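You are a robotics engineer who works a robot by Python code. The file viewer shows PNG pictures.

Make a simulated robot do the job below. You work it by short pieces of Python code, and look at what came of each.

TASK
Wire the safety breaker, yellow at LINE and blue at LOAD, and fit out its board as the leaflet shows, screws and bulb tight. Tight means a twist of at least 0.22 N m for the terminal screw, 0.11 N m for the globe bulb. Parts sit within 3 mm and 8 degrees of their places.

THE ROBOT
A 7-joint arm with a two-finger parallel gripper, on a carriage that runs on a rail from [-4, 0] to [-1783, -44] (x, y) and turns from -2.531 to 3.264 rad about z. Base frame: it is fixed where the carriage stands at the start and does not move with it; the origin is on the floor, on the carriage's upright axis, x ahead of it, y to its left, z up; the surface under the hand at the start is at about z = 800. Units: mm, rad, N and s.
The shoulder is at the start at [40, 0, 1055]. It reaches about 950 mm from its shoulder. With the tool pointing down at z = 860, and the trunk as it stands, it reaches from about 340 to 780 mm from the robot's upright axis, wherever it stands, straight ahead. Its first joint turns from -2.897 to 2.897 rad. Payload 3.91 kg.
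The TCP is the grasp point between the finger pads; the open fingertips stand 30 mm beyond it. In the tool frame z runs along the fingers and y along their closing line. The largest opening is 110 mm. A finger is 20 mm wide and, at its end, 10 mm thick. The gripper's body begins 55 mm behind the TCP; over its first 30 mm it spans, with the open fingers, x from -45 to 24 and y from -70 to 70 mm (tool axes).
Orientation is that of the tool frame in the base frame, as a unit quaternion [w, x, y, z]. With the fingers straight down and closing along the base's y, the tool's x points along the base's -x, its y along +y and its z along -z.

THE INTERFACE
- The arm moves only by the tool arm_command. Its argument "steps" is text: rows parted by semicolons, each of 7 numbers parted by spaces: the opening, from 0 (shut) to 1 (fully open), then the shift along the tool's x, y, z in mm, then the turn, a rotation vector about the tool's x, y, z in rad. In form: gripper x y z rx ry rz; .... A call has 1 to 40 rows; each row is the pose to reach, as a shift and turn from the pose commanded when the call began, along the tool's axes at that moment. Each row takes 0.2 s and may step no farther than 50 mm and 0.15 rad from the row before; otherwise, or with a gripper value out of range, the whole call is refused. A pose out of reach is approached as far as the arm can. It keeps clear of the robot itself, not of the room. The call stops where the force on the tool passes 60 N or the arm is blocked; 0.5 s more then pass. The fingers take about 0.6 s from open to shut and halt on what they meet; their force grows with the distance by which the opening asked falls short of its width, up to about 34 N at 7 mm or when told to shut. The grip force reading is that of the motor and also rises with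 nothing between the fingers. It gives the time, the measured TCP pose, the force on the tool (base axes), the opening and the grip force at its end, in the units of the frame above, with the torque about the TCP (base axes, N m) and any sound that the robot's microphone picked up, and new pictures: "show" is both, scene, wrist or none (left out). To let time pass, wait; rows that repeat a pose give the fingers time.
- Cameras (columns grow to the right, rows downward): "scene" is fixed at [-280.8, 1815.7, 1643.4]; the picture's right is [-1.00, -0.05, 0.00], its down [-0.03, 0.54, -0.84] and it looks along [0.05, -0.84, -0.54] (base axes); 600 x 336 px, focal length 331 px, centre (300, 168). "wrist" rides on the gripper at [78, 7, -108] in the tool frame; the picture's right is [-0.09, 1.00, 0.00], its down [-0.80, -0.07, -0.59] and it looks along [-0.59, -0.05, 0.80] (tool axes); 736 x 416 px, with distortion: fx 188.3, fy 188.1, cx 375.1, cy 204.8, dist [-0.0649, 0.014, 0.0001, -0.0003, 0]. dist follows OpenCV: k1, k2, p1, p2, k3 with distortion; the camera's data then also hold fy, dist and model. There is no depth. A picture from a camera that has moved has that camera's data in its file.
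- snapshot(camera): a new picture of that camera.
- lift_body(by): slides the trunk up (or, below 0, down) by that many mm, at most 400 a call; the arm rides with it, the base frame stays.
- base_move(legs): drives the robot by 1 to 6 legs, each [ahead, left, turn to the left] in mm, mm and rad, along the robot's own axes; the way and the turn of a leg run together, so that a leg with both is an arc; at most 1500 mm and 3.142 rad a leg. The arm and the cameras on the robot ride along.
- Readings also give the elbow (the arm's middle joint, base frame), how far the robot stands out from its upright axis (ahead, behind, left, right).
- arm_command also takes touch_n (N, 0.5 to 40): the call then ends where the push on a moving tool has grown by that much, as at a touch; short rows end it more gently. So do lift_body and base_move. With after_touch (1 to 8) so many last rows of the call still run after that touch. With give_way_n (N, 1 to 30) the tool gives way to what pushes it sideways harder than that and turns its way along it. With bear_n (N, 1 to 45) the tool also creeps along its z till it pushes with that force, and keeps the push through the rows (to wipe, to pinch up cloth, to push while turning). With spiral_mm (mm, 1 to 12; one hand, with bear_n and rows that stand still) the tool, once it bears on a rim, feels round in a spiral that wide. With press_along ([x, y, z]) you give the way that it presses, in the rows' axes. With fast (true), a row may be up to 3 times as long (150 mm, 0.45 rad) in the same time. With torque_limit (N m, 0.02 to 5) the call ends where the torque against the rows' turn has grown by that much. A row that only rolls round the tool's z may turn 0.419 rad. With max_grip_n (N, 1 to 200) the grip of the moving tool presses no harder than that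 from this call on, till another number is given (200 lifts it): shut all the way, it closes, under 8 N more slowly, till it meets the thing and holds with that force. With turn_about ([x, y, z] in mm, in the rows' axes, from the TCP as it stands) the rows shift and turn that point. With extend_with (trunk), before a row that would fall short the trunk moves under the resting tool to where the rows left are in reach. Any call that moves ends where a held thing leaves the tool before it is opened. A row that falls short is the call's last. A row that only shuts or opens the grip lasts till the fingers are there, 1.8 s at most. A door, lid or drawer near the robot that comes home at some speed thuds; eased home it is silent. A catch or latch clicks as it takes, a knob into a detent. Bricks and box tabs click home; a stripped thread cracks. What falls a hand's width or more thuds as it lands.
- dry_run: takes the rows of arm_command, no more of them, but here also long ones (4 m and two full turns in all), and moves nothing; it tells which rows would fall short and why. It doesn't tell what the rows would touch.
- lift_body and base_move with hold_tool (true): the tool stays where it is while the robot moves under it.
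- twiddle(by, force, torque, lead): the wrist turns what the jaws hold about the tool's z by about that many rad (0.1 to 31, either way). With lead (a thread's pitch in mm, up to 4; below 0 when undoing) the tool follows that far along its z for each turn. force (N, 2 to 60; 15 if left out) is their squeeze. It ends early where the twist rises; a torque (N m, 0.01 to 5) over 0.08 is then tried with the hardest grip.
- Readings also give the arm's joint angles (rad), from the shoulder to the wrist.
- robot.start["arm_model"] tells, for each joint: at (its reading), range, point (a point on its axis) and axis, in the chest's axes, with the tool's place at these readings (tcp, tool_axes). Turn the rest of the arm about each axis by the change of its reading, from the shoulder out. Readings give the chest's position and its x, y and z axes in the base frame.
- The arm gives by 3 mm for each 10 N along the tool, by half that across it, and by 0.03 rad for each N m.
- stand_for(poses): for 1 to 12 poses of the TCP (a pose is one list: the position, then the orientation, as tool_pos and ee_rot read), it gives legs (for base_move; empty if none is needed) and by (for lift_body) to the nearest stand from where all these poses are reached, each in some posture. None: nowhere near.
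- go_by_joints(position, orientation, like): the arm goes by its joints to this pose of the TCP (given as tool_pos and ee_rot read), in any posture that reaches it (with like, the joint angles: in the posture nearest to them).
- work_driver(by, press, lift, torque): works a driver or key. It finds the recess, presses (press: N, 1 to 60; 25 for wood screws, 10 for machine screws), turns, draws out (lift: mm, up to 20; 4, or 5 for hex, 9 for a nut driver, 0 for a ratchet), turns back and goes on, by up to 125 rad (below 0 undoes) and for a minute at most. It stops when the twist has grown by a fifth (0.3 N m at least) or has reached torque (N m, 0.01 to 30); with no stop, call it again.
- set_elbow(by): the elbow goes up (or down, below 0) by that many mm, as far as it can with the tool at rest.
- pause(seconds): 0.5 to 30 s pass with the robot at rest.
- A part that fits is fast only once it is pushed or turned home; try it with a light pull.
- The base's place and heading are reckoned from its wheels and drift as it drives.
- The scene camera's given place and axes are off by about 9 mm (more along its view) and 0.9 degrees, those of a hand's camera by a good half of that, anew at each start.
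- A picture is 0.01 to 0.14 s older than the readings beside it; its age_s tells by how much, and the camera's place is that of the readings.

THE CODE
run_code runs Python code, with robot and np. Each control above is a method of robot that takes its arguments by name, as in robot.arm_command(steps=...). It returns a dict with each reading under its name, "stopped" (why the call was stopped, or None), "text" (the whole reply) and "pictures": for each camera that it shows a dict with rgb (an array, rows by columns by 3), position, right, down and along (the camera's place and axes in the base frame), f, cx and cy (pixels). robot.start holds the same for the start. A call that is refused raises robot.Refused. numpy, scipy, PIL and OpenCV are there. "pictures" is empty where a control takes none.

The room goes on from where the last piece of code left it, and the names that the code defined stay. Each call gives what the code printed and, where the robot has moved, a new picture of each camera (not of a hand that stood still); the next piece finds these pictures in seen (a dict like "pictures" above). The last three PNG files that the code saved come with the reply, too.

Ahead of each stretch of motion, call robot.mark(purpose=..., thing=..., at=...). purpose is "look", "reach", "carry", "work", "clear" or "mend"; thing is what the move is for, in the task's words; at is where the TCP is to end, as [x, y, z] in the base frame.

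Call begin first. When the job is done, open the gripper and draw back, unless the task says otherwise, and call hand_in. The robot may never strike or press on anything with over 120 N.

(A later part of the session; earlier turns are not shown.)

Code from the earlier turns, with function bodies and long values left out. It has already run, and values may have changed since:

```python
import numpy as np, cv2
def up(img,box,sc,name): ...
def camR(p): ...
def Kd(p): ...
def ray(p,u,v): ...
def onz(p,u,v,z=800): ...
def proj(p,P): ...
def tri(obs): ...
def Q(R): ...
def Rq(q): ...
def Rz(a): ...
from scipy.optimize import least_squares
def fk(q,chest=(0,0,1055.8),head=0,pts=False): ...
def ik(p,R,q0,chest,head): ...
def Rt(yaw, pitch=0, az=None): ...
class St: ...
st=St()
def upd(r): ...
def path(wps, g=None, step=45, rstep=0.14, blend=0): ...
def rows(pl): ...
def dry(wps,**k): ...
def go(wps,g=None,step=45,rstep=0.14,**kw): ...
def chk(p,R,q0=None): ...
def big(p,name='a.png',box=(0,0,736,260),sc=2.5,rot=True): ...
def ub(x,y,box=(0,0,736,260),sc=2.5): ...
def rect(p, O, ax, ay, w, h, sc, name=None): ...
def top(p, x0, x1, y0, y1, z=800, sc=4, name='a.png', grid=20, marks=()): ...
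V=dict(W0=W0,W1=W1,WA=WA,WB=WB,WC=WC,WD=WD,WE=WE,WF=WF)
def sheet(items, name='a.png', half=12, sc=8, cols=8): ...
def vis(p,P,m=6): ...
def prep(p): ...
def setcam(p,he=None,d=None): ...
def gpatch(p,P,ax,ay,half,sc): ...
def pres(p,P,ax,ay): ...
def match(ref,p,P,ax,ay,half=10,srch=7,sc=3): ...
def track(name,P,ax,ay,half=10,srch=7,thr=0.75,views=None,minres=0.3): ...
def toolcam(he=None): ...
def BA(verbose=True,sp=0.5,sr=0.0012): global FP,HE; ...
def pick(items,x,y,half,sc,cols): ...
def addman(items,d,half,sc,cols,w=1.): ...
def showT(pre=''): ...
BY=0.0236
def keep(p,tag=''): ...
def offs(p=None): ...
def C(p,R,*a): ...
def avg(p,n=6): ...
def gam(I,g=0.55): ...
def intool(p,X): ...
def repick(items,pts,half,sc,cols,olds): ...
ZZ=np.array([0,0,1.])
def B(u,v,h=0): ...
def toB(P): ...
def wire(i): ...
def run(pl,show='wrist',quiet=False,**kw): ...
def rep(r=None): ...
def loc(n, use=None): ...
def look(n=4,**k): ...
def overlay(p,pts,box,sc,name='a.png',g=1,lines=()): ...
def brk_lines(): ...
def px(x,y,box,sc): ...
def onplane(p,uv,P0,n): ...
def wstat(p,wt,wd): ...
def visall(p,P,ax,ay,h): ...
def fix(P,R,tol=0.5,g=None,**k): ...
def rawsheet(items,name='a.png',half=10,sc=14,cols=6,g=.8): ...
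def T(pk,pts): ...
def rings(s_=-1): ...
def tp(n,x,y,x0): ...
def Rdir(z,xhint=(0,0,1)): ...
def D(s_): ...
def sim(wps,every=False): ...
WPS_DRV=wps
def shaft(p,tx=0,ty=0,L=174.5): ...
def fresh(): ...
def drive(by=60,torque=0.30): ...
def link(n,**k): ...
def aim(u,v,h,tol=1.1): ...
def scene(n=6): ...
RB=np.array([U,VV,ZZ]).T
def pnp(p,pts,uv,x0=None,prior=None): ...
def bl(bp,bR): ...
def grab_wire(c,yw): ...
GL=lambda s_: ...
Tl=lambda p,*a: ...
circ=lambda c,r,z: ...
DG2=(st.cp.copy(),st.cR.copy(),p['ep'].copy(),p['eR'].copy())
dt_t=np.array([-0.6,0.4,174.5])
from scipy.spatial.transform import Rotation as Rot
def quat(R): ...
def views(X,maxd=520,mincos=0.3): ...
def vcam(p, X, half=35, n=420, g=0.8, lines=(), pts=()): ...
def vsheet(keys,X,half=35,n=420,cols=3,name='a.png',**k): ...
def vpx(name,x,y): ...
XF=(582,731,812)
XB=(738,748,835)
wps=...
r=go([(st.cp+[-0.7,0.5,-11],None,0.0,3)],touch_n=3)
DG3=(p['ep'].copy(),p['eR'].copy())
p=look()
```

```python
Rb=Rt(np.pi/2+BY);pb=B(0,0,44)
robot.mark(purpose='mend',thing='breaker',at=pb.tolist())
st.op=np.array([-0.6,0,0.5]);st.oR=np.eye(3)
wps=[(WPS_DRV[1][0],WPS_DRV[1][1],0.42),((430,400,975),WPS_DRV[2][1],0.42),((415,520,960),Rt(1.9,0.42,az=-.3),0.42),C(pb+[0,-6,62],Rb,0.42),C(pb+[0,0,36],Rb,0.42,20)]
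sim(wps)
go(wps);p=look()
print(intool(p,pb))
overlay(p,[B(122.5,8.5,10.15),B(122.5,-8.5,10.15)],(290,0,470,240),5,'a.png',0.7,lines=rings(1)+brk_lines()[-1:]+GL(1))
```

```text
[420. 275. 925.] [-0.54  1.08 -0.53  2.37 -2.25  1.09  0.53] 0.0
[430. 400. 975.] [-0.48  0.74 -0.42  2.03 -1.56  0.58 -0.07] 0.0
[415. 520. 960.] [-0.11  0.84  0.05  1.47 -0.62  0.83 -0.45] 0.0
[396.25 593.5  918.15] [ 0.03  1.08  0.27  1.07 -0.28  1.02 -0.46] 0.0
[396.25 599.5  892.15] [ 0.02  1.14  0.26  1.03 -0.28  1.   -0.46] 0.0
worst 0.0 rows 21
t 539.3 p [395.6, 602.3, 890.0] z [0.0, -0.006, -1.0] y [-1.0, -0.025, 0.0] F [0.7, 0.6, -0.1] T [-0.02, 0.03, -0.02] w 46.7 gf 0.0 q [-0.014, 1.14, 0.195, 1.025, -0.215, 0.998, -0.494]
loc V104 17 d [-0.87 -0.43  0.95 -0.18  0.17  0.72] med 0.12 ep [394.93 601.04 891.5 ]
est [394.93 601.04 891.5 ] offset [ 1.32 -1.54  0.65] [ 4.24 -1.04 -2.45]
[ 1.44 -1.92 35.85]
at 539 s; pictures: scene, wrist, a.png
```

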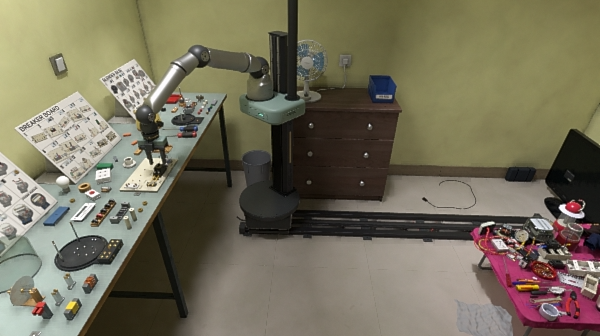

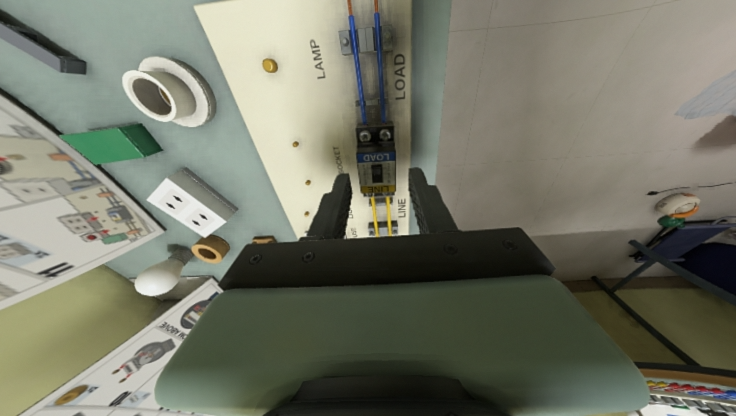

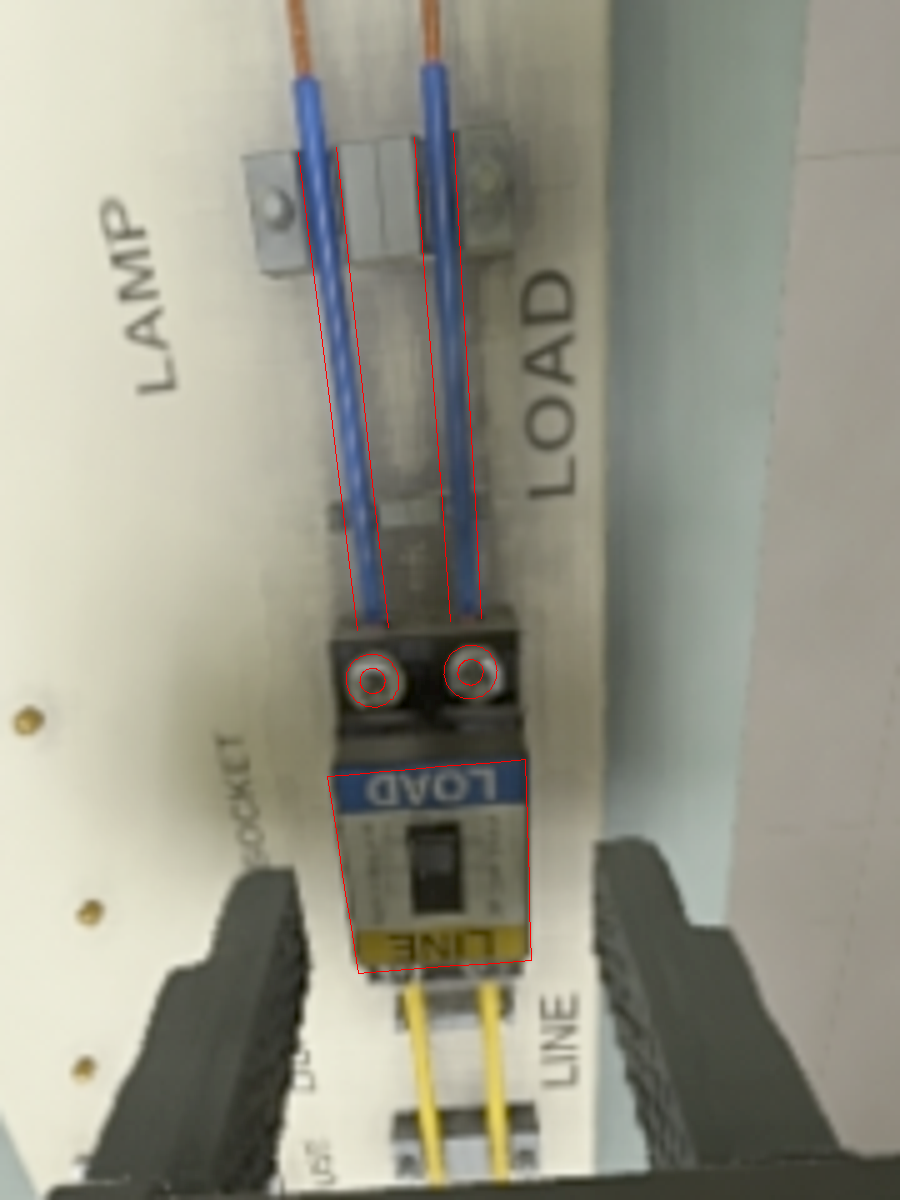

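```python
st.op=st.op*0.6
go([C(pb+[0,0,20],Rb,0.42,20),C(pb,Rb,0.42,20)],quiet=True);p=look();print(intool(p,pb))
if abs(intool(p,pb)[1])>0.8:
    go([(st.cp+Rb[:,1]*intool(p,pb)[1]*0.8,None,0.42,3)],touch_n=3,quiet=True);p=look();print(intool(p,pb))
go([(st.cp,None,0.0)]);z0=st.cp.copy()
r=go([(z0-6*ZZ,None,0.0,1.2)],touch_n=14)
```

```text
loc V105 12 d [-0.19 -0.62  0.48 -0.04 -0.46 -0.64] med 0.05 ep [398.55 599.55 855.25]
est [398.55 599.55 855.25] offset [-0.91 -0.97  0.8 ] [ 1.2  -3.46 -5.88]
[-0.   1.7 -0.4]
loc V106 12 d [-1.    0.17 -0.22  0.49 -0.45 -1.  ] med 0.08 ep [397.12 599.4  855.06]
est [397.12 599.4  855.06] offset [-0.84 -0.86  0.98] [ 1.41 -3.8  -5.65]
[-0.11  0.27 -0.59]
t 541.3 p [397.8, 599.6, 855.7] z [-0.0, 0.003, -1.0] y [-1.0, -0.028, -0.0] F [-0.5, -0.2, 0.2] T [-0.04, -0.16, -0.04] w 32.5 gf 34.0 q [-0.012, 1.197, 0.19, 1.016, -0.218, 0.942, -0.496]
    {'mean force': [-0.08, -0.15, 0.51], 'heard': 'snap'} 
t 542.5 p [397.8, 599.6, 855.7] z [-0.0, 0.003, -1.0] y [-1.0, -0.028, -0.0] F [0.1, -2.4, 11.6] T [-0.06, 0.0, -0.02] w 32.5 gf 34.2 q [-0.014, 1.201, 0.19, 1.011, -0.218, 0.944, -0.496]
at 543 s; pictures: scene, wrist
```

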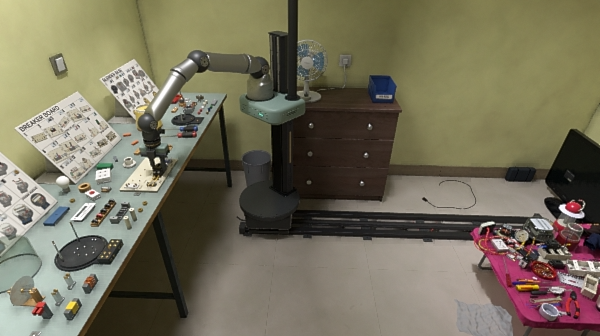

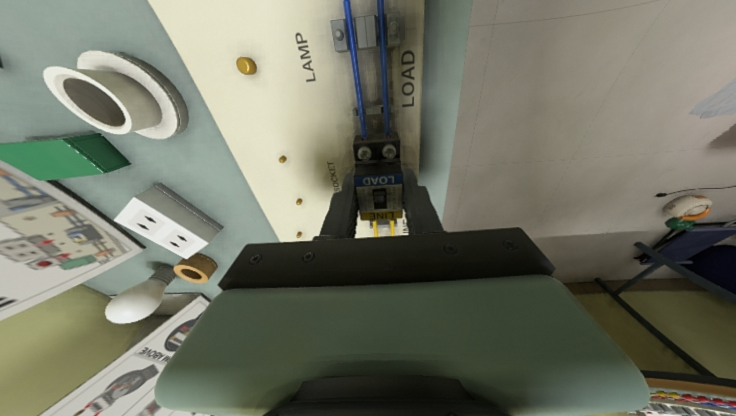

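```python
r=go([(z0+1.6*ZZ,None,0.0,2.5),(z0+1.6*ZZ,None,0.0),(z0+1.6*ZZ,None,0.0)],show='none')
XC1=(455,452,808);XC2=(668,487,808)
print(views(XC1,260));print(views(XC2,330))
```

```text
t 543.8 p [397.8, 599.6, 855.7] z [-0.0, 0.003, -1.0] y [-1.0, -0.025, -0.0] F [-0.2, 3.2, -3.6] T [0.04, -0.07, -0.05] w 32.5 gf 34.1 q [-0.012, 1.196, 0.19, 1.019, -0.218, 0.939, -0.496]
    {'mean force': [0.24, 3.37, -4.43]} 
[('WA', 248, 164, 116, 70), ('V16', 251, 175, -28, 39), ('V17', 238, 158, -29, 35), ('V18', 240, 158, -28, 35), ('V19', 240, 158, -28, 35), ('V25', 220, 192, -29, 46), ('V26', 209, 179, -29, 42), ('V27', 208, 178, -30, 42), ('V60', 137, 104, -132, 57), ('V61', 126, 98, -132, 54), ('V62', 121, 86, -139, 57), ('V63', 122, 87, -139, 57), ('V64', 161, 107, -140, 66), ('V65', 242, 223, -67, 27), ('V66', 234, 216, -68, 24), ('V67', 234, 216, -68, 24), ('V68', 144, 105, -138, 53), ('V69', 134, 99, -139, 50), ('V70', 130, 87, -147, 52), ('V71', 168, 108, -147, 62), ('V79', 196, 127, 166, 74), ('V84', 199, 131, 170, 57), ('V85', 189, 123, 169, 56), ('V86', 186, 120, 169, 55), ('V87', 186, 120, 169, 55), ('V88', 186, 120, 169, 55), ('V89', 187, 121, 169, 55), ('V90', 223, 156, 174, 62)]
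[('WD', 249, 220, -148, 61), ('V9', 326, 272, -127, 17), ('V10', 327, 274, -127, 17), ('V25', 207, 176, -126, 49), ('V26', 195, 163, -125, 46), ('V27', 195, 163, -125, 46), ('V57', 304, 264, -125, 21), ('V58', 299, 258, -124, 19), ('V59', 299, 258, -124, 19), ('V60', 301, 144, -161, 22), ('V61', 296, 138, -161, 20), ('V64', 312, 147, -164, 28), ('V65', 288, 262, -119, 22), ('V66', 285, 256, -120, 20), ('V67', 285, 257, -120, 20), ('V68', 314, 144, -162, 22), ('V71', 326, 146, -164, 27), ('V72', 209, 194, -124, 42), ('V73', 198, 184, -124, 39), ('V74', 209, 196, -124, 43), ('V75', 315, 142, -177, 33), ('V76', 309, 138, -176, 31), ('V77', 310, 137, -176, 31), ('V79', 326, 161, -175, 35)]
at 544 s; pictures: scene, wrist
```

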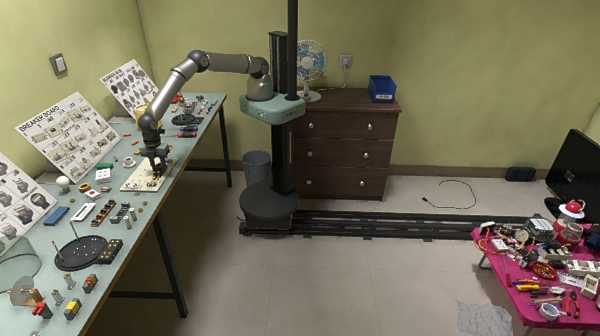

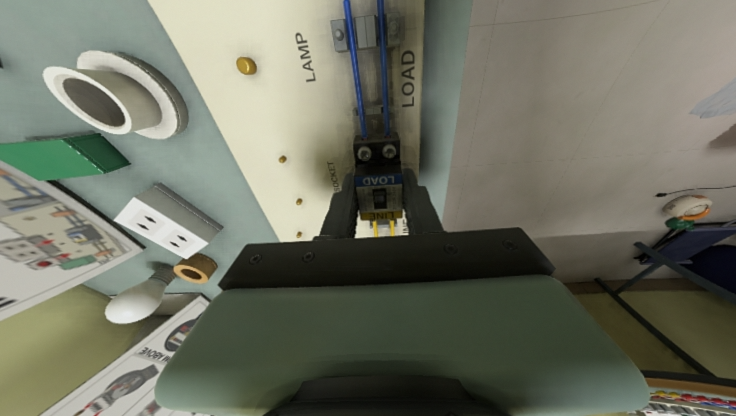

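```python
vsheet(['V61','V62','V70','V86','V90','V66','V27','V18','WA'],XC1,32,420,3,'a.png')
vsheet(['V26','V73','V72','WD','V58','V60','V76','V66','V79'],XC2,32,420,3,'b.png')
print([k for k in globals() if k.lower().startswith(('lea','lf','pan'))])
```

```text
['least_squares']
at 544 s; pictures: a.png, b.png
```

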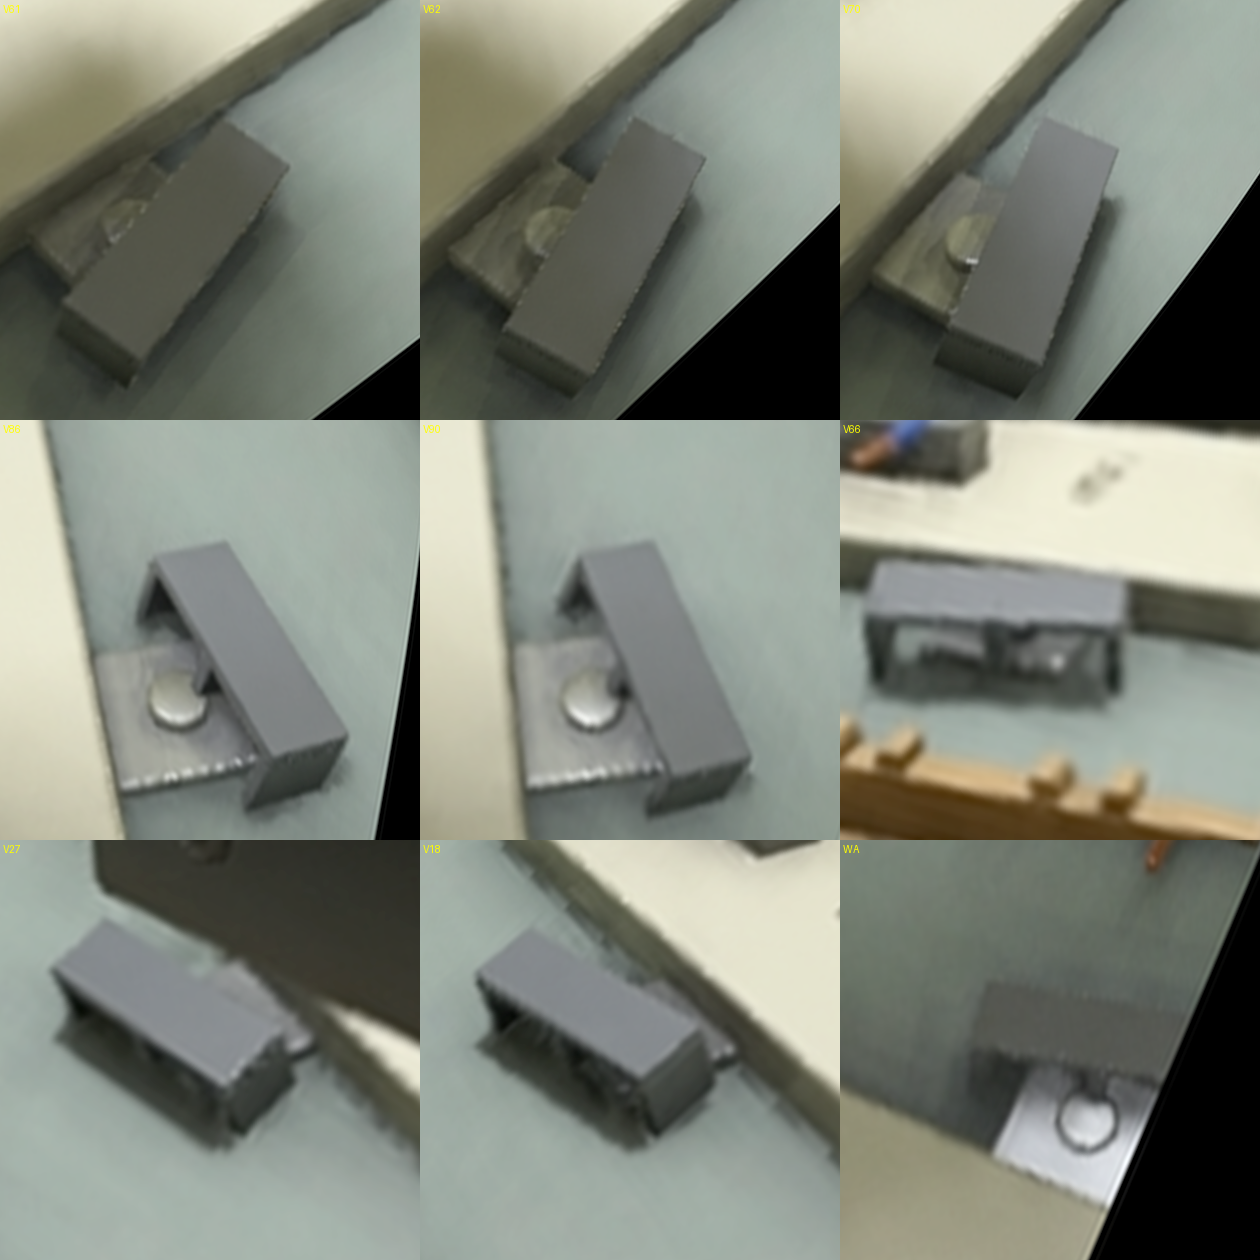

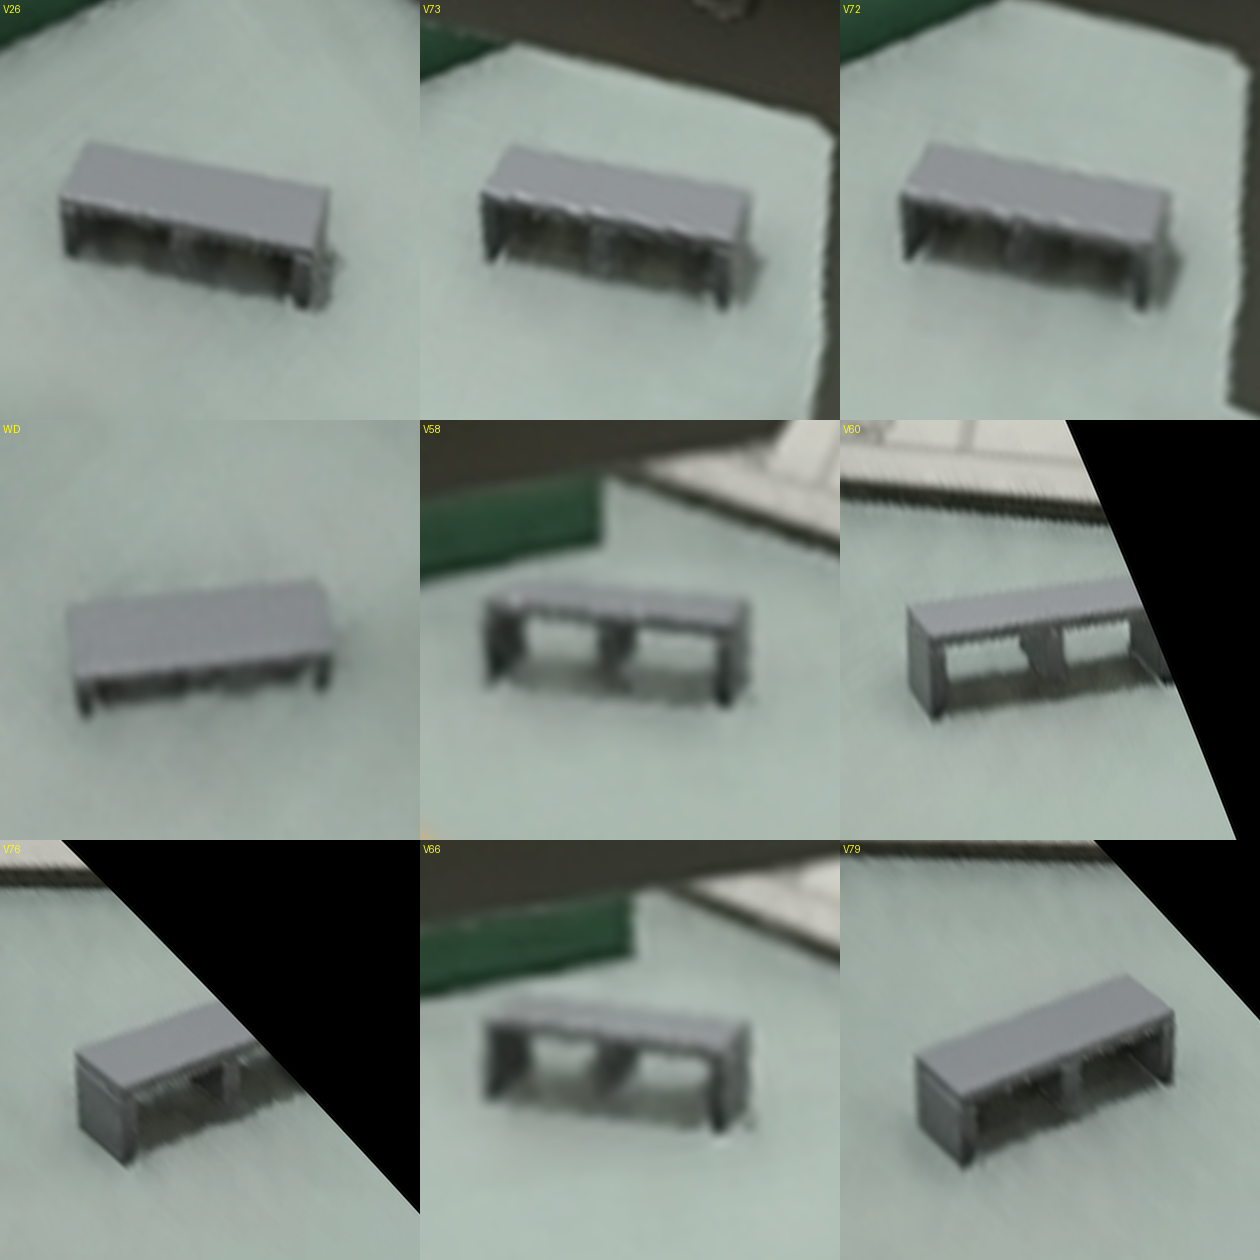

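```python
def boxfit(obs,x0,fix=()):
    # obs: (picture,u,v),(sx,sy,sz) ; x=(cx,cy,yaw,L,W,H,z0)
    x0=np.array(x0,float);free=[i for i in range(7) if i not in fix]
    def full(y): x=x0.copy();x[free]=y;return x
    def res(y):
        x=full(y);out=[]
        for (p,u,v),s in obs:
            P=bcorner(x,s);r=ray(p,u,v);e=P-p['position'];out+=list(e-r*(e@r))
        return np.array(out)
    r=least_squares(res,x0[free],loss='soft_l1',f_scale=0.5);x=full(r.x)
    print('box',np.round(x[:2],1),'yaw %.3f (%.1f deg)'%(x[2],np.degrees(x[2])),'LWH',np.round(x[3:6],1),'z0 %.1f'%x[6],'res',np.round(np.linalg.norm(r.fun.reshape(-1,3),axis=1),1));return x
def bcorner(x,s): return np.array([x[0],x[1],x[6]])+Rz(x[2])@np.array([s[0]*x[3]/2,s[1]*x[4]/2,s[2]*x[5]])
def blines(x):
    q=[(1,1),(1,-1),(-1,-1),(-1,1),(1,1)]
    return [[bcorner(x,(a,b,h)) for a,b in q] for h in(0,1)]+[[bcorner(x,(a,b,0)),bcorner(x,(a,b,1))] for a,b in q[:4]]
def ob(name,L): return [(vpx(name,x,y),s) for (x,y),s in L]
Q=[(1,1,1),(1,-1,1),(-1,-1,1),(-1,1,1)]
o1=ob('a.png',list(zip([(1048,120),(1119,151),(1042,366),(950,327)],Q))+list(zip([(156,558),(228,541),(347,736),(272,755)],Q))+list(zip([(632,117),(706,160),(592,373),(507,329)],Q))+list(zip([(283,1031),(227,1086),(52,968),(104,920)],Q))+[((1021,399),(-1,-1,0)),((246,811),(-1,1,0))])
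C1=boxfit(o1,(455,452,0,39,12.5,13.5,799.7),fix=(6,))
Q2=[(-1,1,1),(1,1,1),(1,-1,1),(-1,-1,1)]
o2=ob('b.png',list(zip([(88,143),(330,189),(315,249),(62,197)],Q2))+list(zip([(917,1056),(1127,974),(1174,1011),(966,1098)],[(-1,1,1),(1,1,1),(1,-1,1),(-1,-1,1)]))[:0]+list(zip([(68,606),(318,581),(331,652),(77,677)],Q2))+list(zip([(513,146),(751,192),(729,243),(483,193)],Q2))+list(zip([(917,1056),(1127,974),(1174,1011),(966,1098)],Q2))+[((963,1168),(-1,-1,0)),((932,720),(-1,-1,0)),((932,641),(-1,-1,1))])
C2=boxfit(o2,(668,487,-0.87,39,12.5,13.5,799.7),fix=(6,))
# leaflet
LP0=np.array([727,700,800.]);LP1=np.array([745,280,800.]);la=(LP1-LP0)/np.linalg.norm(LP1-LP0);ln=np.array([-0.84,-0.05,0.53]);ln-=la*(ln@la);ln/=np.linalg.norm(ln);lu=np.cross(la,ln);lu*=np.sign(lu[2])
def leaf(k,a0,a1,h0,h1,sc,name): return rect(V[k],LP0+la*a0+lu*h1,la,-lu,a1-a0,h1-h0,sc,name)
for j,(a,h) in enumerate([(130,140),(210,140),(290,140),(370,140),(50,50),(130,50),(210,50),(290,50),(370,50)]):
    vs=views(LP0+la*a+lu*h,600);vs.sort(key=lambda t:t[2]/np.sqrt(t[1]/max(t[2],1)));print(a,h,vs[:5])
```

```text
box [447.3 448.2] yaw 0.247 (14.2 deg) LWH [38.2 12.3 14.7] z0 799.7 res [0.9 1.1 0.9 0.6 0.8 0.7 0.6 1.4 1.3 1.2 0.6 0.1 1.2 1.2 1.5 1.5 3.1 2.6]
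box [665.5 487.2] yaw -0.894 (-51.2 deg) LWH [38.2 12.3 12.9] z0 799.7 res [0.2 0.3 0.5 0.3 0.3 0.6 0.5 0.1 0.3 0.3 0.3 0.3 0.  0.4 0.4 0.7 0.1 0.5 0.3]
130 140 [('V30', 442, 190, -179, 8), ('V29', 443, 197, -179, 9), ('V28', 444, 201, -179, 9), ('V31', 450, 211, -179, 12), ('V89', 471, 232, -168, 5)]
210 140 [('V17', 230, 109, -144, 7), ('V19', 229, 110, -144, 7), ('V18', 228, 110, -144, 7), ('V16', 233, 126, -144, 12), ('V90', 468, 215, -176, 11)]
290 140 [('V58', 345, 149, -152, -3), ('V66', 322, 148, -150, -3), ('V67', 322, 148, -150, -3), ('V57', 347, 154, -153, 0), ('V65', 318, 152, -150, 0)]
370 140 [('WC', 225, 111, 135, 30), ('WB', 264, 217, 149, 27), ('V100', 541, 295, 158, 22), ('V99', 549, 304, 142, 22), ('V96', 566, 323, 144, 22)]
50 50 [('V15', 405, 180, -163, 20), ('WI', 402, 187, -161, 17), ('V20', 408, 188, -166, 21), ('V106', 401, 187, -161, 17), ('V105', 400, 187, -160, 18)]
130 50 [('WE', 380, 173, 172, 23), ('V77', 391, 176, -164, 19), ('V76', 390, 177, -164, 19), ('V75', 393, 181, -165, 20), ('V70', 410, 188, -156, 10)]
210 50 [('V27', 234, 121, -146, 27), ('V26', 233, 122, -147, 27), ('V25', 241, 134, -147, 31), ('V30', 423, 197, 169, 19), ('V29', 426, 204, 169, 20)]
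290 50 [('V17', 182, 121, -160, 35), ('V18', 181, 121, -160, 35), ('V19', 181, 121, -160, 35), ('V16', 194, 138, -160, 40), ('V58', 308, 179, -148, 11)]
370 50 [('V16', 192, 91, 169, 41), ('V81', 187, 98, -174, 27), ('V82', 188, 99, -174, 27), ('V80', 197, 110, -175, 30), ('V83', 210, 132, -179, 34)]
at 544 s; pictures: none, as the robot has not moved
```

```python
def fit6(obs,c0,yaw,dims):
    def P(x,s): return x[:3]+Rot.from_rotvec(x[3:]).as_matrix()@Rz(yaw)@(np.array([s[0]/2,s[1]/2,s[2]-1])*dims)
    def res(x):
        out=[]
        for (p,u,v),s in obs:
            r=ray(p,u,v);e=P(x,s)-p['position'];out+=list(e-r*(e@r))
        return np.array(out)
    r=least_squares(res,np.r_[c0,0,0,0],loss='soft_l1',f_scale=0.5);R=Rot.from_rotvec(r.x[3:]).as_matrix()@Rz(yaw)
    print(r.x[:3],'axes',R.T.round(3).tolist(),'res',np.round(np.linalg.norm(r.fun.reshape(-1,3),axis=1),1));return r.x[:3],R
c1,R1=fit6(o1,(447,448,814),0.25,np.array([38.2,12.3,12.9]))
print(np.round(R1*1000))
leaf('V18',70,420,0,250,4,'a.png');leaf('V27',0,420,0,250,3.5,'b.png')
```

```text
[447.31 448.05 814.4 ] axes [[0.966, 0.26, 0.001], [-0.251, 0.932, 0.261], [0.067, -0.252, 0.965]] res [0.4 0.1 0.1 0.4 0.3 0.7 0.  0.4 0.6 0.3 0.2 0.3 0.2 0.4 0.1 0.5 0.2 0.3]
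[[ 966. -251.   67.]
 [ 260.  932. -252.]
 [   1.  261.  965.]]
at 544 s; pictures: a.png, b.png
```

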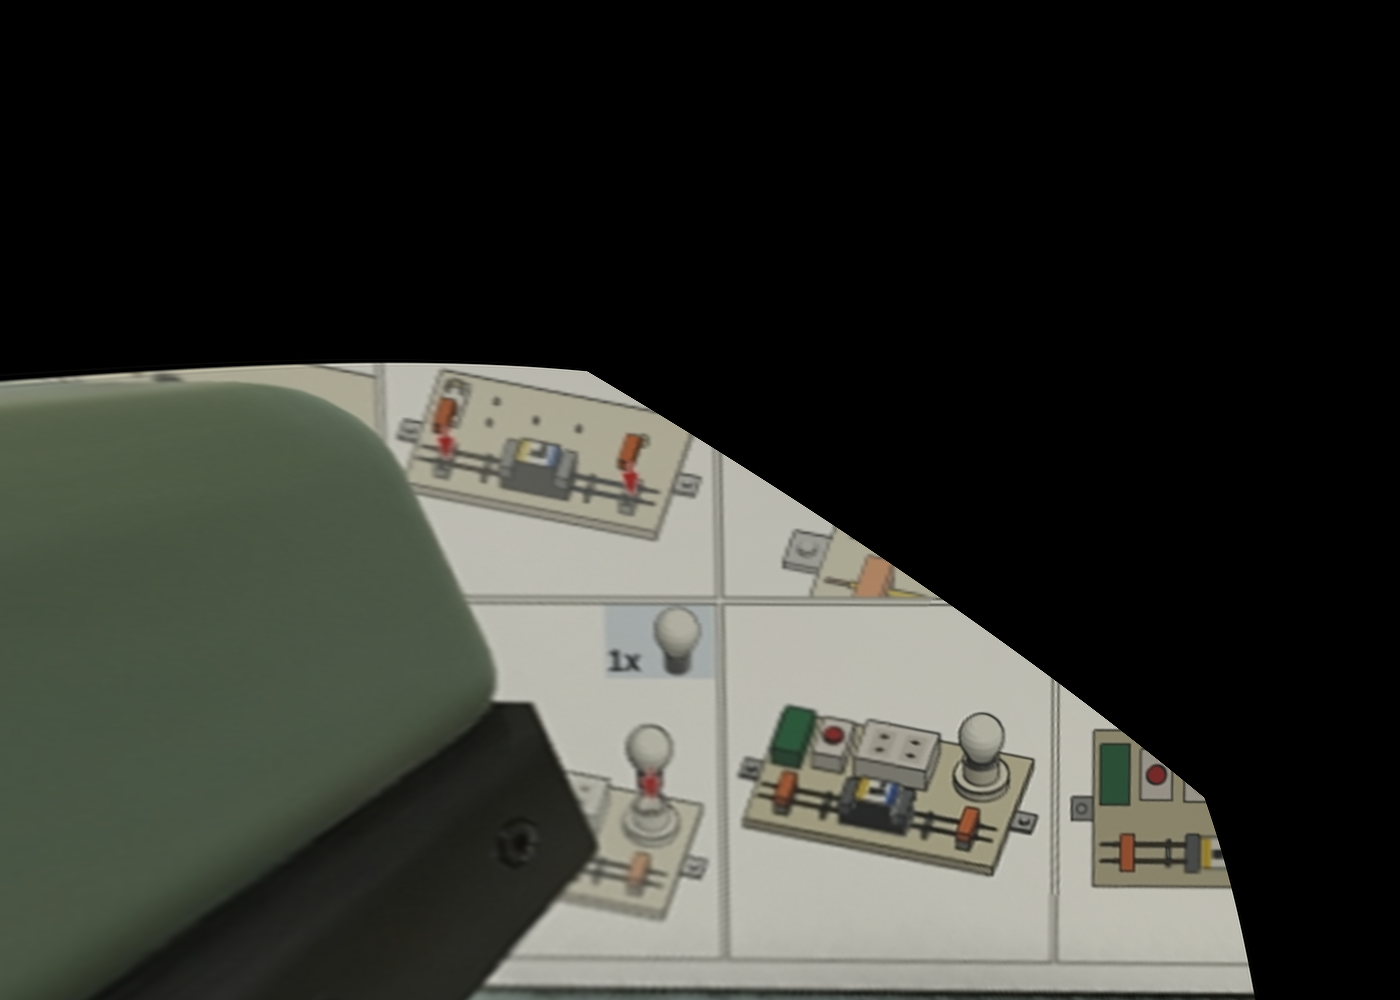

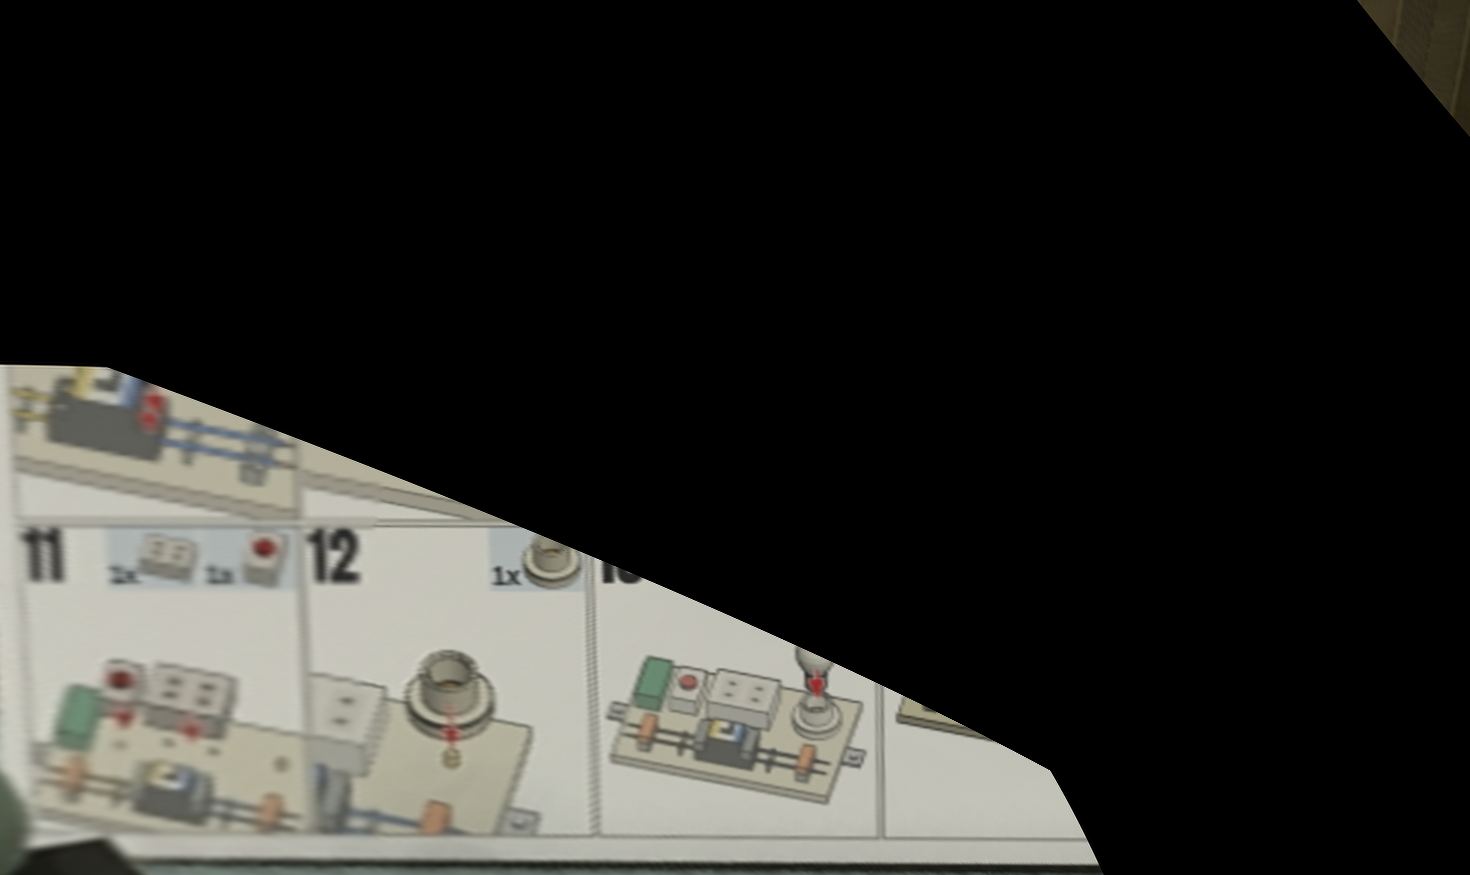

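```python
CD=np.array([38.2,12.3,12.9])
Rg=Rdir(-R1[:,2],-R1[:,1]);ct=np.array([-3,0,20.0])   # cover top centre in the tool
pg=c1-Rg@ct;print(pg,Rg)
robot.mark(purpose='clear',thing='breaker',at=(z0+45*ZZ).tolist())
go([(z0,None,0.42),(z0+45*ZZ,None,0.42,25)],quiet=True,show='none')
robot.mark(purpose='reach',thing='terminal cover',at=pg.tolist())
st.op=np.array([0,0,0.7]);st.oR=np.eye(3)
wps=[C(pg+[-12,25,62],Rg,0.43),C(pg-Rg[:,2]*22,Rg,0.43,25)]
sim(wps);go(wps);p=look()
def box6(c,R,D):
    f=lambda a,b,h:c+R@(np.array([a/2,b/2,h-1])*D);q=[(1,1),(1,-1),(-1,-1),(-1,1),(1,1)]
    return [[f(a,b,h) for a,b in q] for h in(0,1)]+[[f(a,b,0),f(a,b,1)] for a,b in q[:4]]
print(intool(p,c1),np.round(p['eR'].T@R1,3))
overlay(p,[c1],(320,120,440,220),10,'a.png',0.7,lines=box6(c1,R1,CD))
```

```text
[449.4  440.21 832.92] [[ 0.25 -0.97 -0.07]
 [-0.93 -0.26  0.25]
 [-0.26 -0.   -0.97]]
[437.4  465.21 895.62] [ 0.46  0.93  0.44  1.58 -0.2   0.57 -0.98] 0.0
[450.87 434.65 854.86] [ 0.51  1.    0.43  1.6  -0.22  0.5  -1.04] 0.0
worst 0.0 rows 7
t 546.7 p [453.9, 434.2, 854.6] z [-0.069, 0.247, -0.967] y [-0.964, -0.266, 0.001] F [0.0, -0.6, 0.8] T [0.01, -0.03, -0.03] w 46.4 gf 0.0 q [0.503, 0.998, 0.415, 1.59, -0.204, 0.517, -1.059]
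loc V107 24 d [ 0.18 -0.32  0.81 -0.38  0.9   0.76] med 0.17 ep [453.63 433.97 854.8 ]
est [453.63 433.97 854.8 ] offset [-2.75  0.68  0.06] [ 4.96 -2.57 -5.58]
[-4.35  2.25 42.97] [[ 0.   -1.    0.  ]
 [-1.   -0.    0.01]
 [-0.01 -0.   -1.  ]]
at 547 s; pictures: scene, wrist, a.png
```

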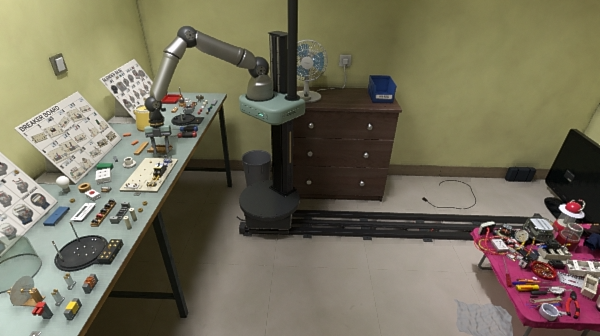

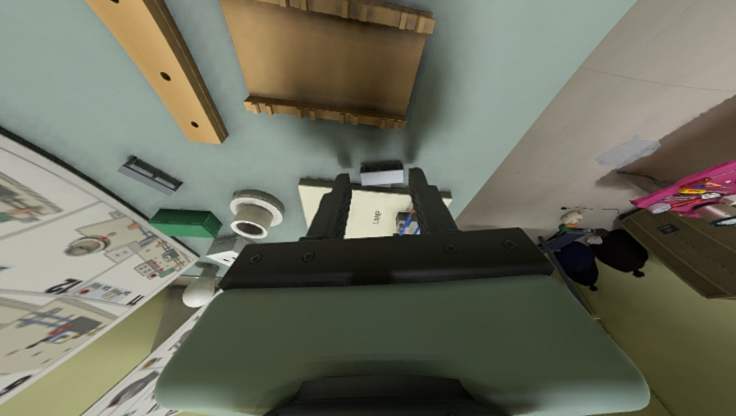

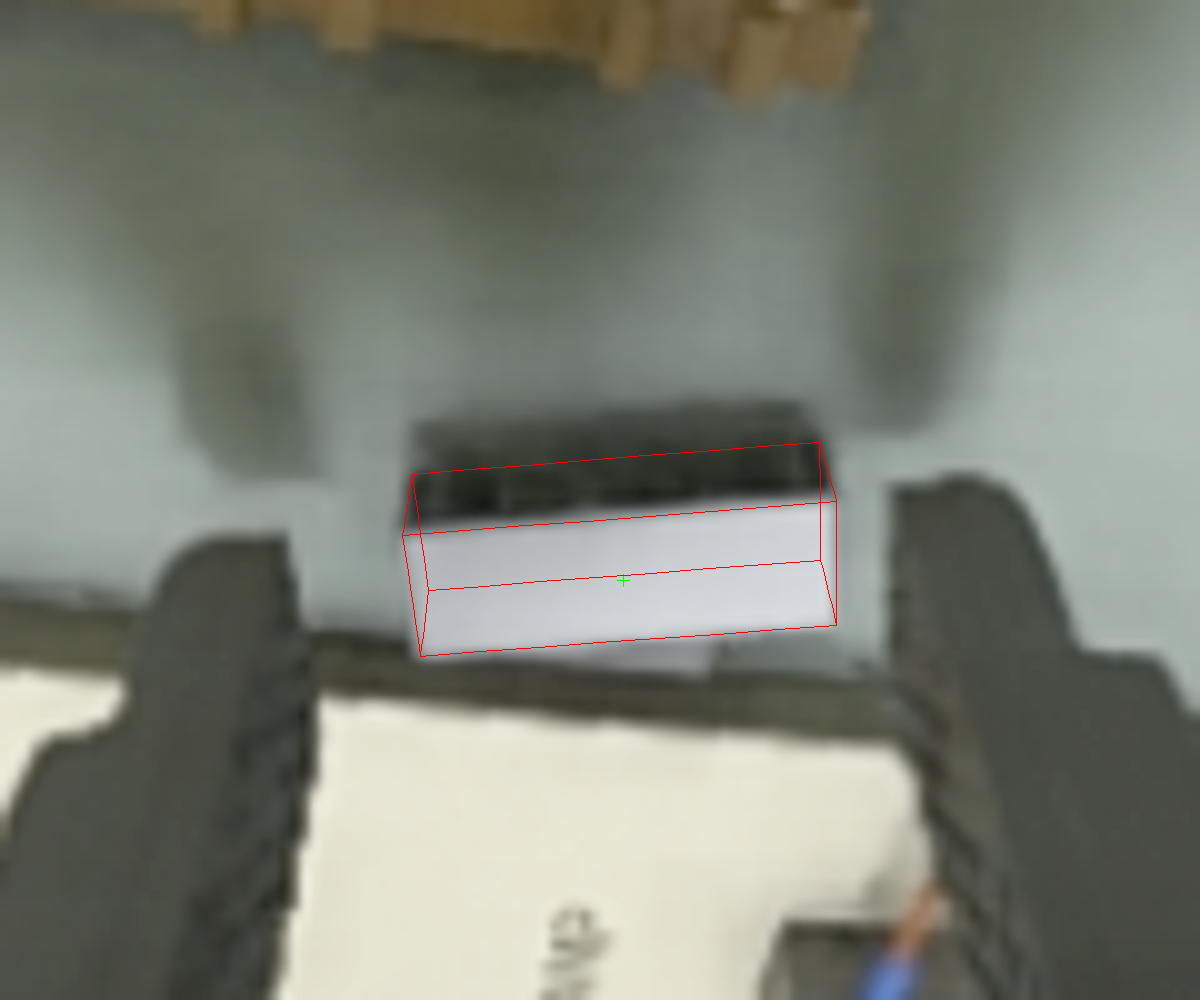

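```python
st.op=np.array([-1.8,0.7,0.5])
r=go([C(pg-Rg[:,2]*12,Rg,0.43,12),C(pg,Rg,0.43,5)],touch_n=4,quiet=True);p=look();print(r['stopped'],intool(p,c1))
ct=intool(p,c1)+[0.2,0,0];Rct=p['eR'].T@R1
go([(st.cp,None,0.0)],max_grip_n=20);p=look();ct[1]=0
overlay(p,[],(320,130,440,230),10,'a.png',0.7,lines=box6(Tl(p,*ct),p['eR']@Rct,CD))
```

```text
loc V108 18 d [-0.22 -0.38 -0.08 -0.13  0.2   2.16] med 0.3 ep [449.89 440.73 832.59]
est [449.89 440.73 832.59] offset [-2.29  0.17  0.83] [ 2.   -4.66 -3.15]
None [-2.65  0.6  19.59]
t 549.1 p [449.0, 441.8, 833.3] z [-0.067, 0.257, -0.964] y [-0.967, -0.255, -0.0] F [0.2, 0.6, -1.0] T [-0.05, 0.0, -0.05] w 38.3 gf 19.9 q [0.482, 1.042, 0.405, 1.578, -0.208, 0.473, -1.047]
    {'mean force': [-0.03, -0.08, 0.13]} 
loc V109 17 d [-0.4  -0.62 -0.82 -0.56  0.46  2.14] med 0.25 ep [448.97 440.83 832.4 ]
est [448.97 440.83 832.4 ] offset [-1.37  0.08  1.02] [ 1.38 -4.56 -3.29]
at 549 s; pictures: scene, wrist, a.png
```

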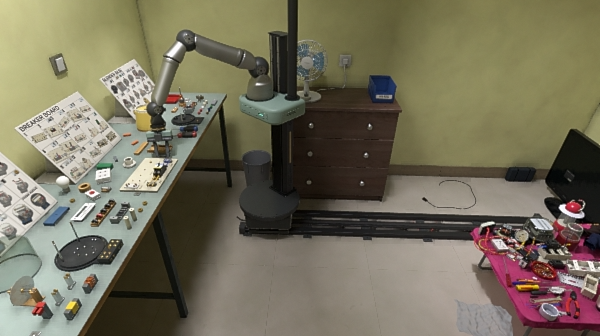

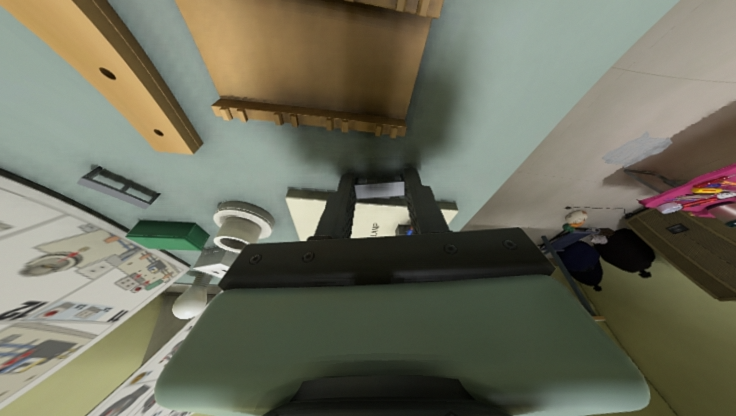

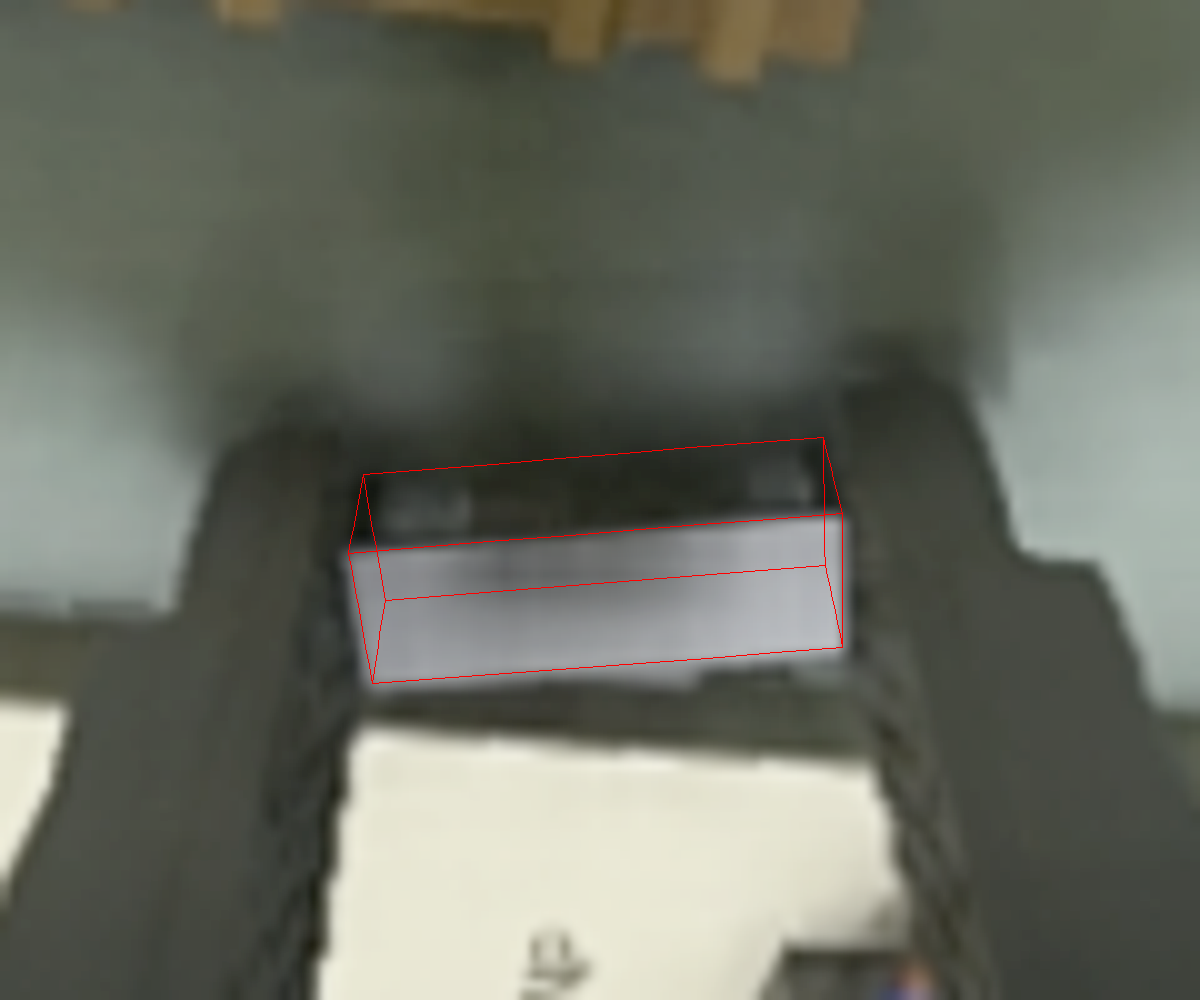

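```python
def held(Rpart_in_tool):
    up_=Rpart_in_tool[:,2].copy();up_[1]=0;up_/=np.linalg.norm(up_);return up_
upt=held(Rct);pit=np.arctan2(-upt[0],-upt[2]);print(upt,pit)
Rct=np.array([[0,-1,0],np.cross(upt,[0,-1,0]),upt]).T
Rp=Rt(np.pi/2+BY,pit);ps=B(28.8,0.05,44)-Rp@ct;print(ps,Rp@Rct)
robot.mark(purpose='carry',thing='terminal cover',at=(ps-14*ZZ).tolist())
st.op=np.array([-0.3,-0.8,0.7]);st.oR=np.eye(3)
p0=st.cp.copy()
wps=[(p0-Rg[:,2]*14,None,0,10),(p0+[-3,2,55],Rt(1.78,0.2),0),C(ps+[6,-30,22],Rp,0),C(ps+[0,-4,8],Rp,0,25),C(ps,Rp,0,8)]
sim(wps);go(wps,max_grip_n=200);p=look()
def cstat(p):
    c=Tl(p,*ct);R=p['eR']@Rct;print('top centre',toB(c),'long',np.round(RB.T@R[:,0],3),'up',np.round(RB.T@R[:,2],3));return c,R
c,R=cstat(p)
overlay(p,[],(320,120,440,220),10,'a.png',0.6,lines=box6(c,R,CD)+rings(1))
```

```text
[-0.  0. -1.] 0.003394299400395714
[397.64 568.19 875.23] [[ 1.   -0.02  0.  ]
 [ 0.02  1.   -0.  ]
 [-0.   -0.    1.  ]]
[448.54 437.37 846.93] [ 0.49  1.01  0.41  1.6  -0.2   0.48 -1.05] 0.0
[444.6  442.91 888.42] [ 0.42  0.92  0.36  1.6  -0.2   0.57 -0.94] 0.0
[403.34 537.39 897.93] [ 0.07  1.    0.19  1.31 -0.21  0.85 -0.53] 0.0
[397.34 563.39 883.93] [ 0.03  1.07  0.19  1.21 -0.21  0.88 -0.51] 0.0
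[397.34 567.39 875.93] [ 0.03  1.09  0.19  1.19 -0.21  0.88 -0.51] 0.0
worst 0.0 rows 10
t 551.5 p [397.4, 568.6, 875.5] z [0.0, -0.003, -1.0] y [-1.0, -0.031, 0.0] F [-0.4, -0.2, 0.1] T [0.02, 0.02, -0.02] w 37.8 gf 33.1 q [0.016, 1.091, 0.173, 1.182, -0.199, 0.887, -0.524]
loc V110 16 d [-0.22  0.42 -0.19 -0.18  1.25  0.22] med 0.07 ep [397.35 568.16 874.88]
est [397.35 568.16 874.88] offset [-0.01 -0.76  1.06] [ 5.84 -0.22 -9.07]
top centre [28.94 -0.27 43.63] long [-0.01  1.   -0.  ] up [-0.01  0.    1.  ]
at 551 s; pictures: scene, wrist, a.png
```

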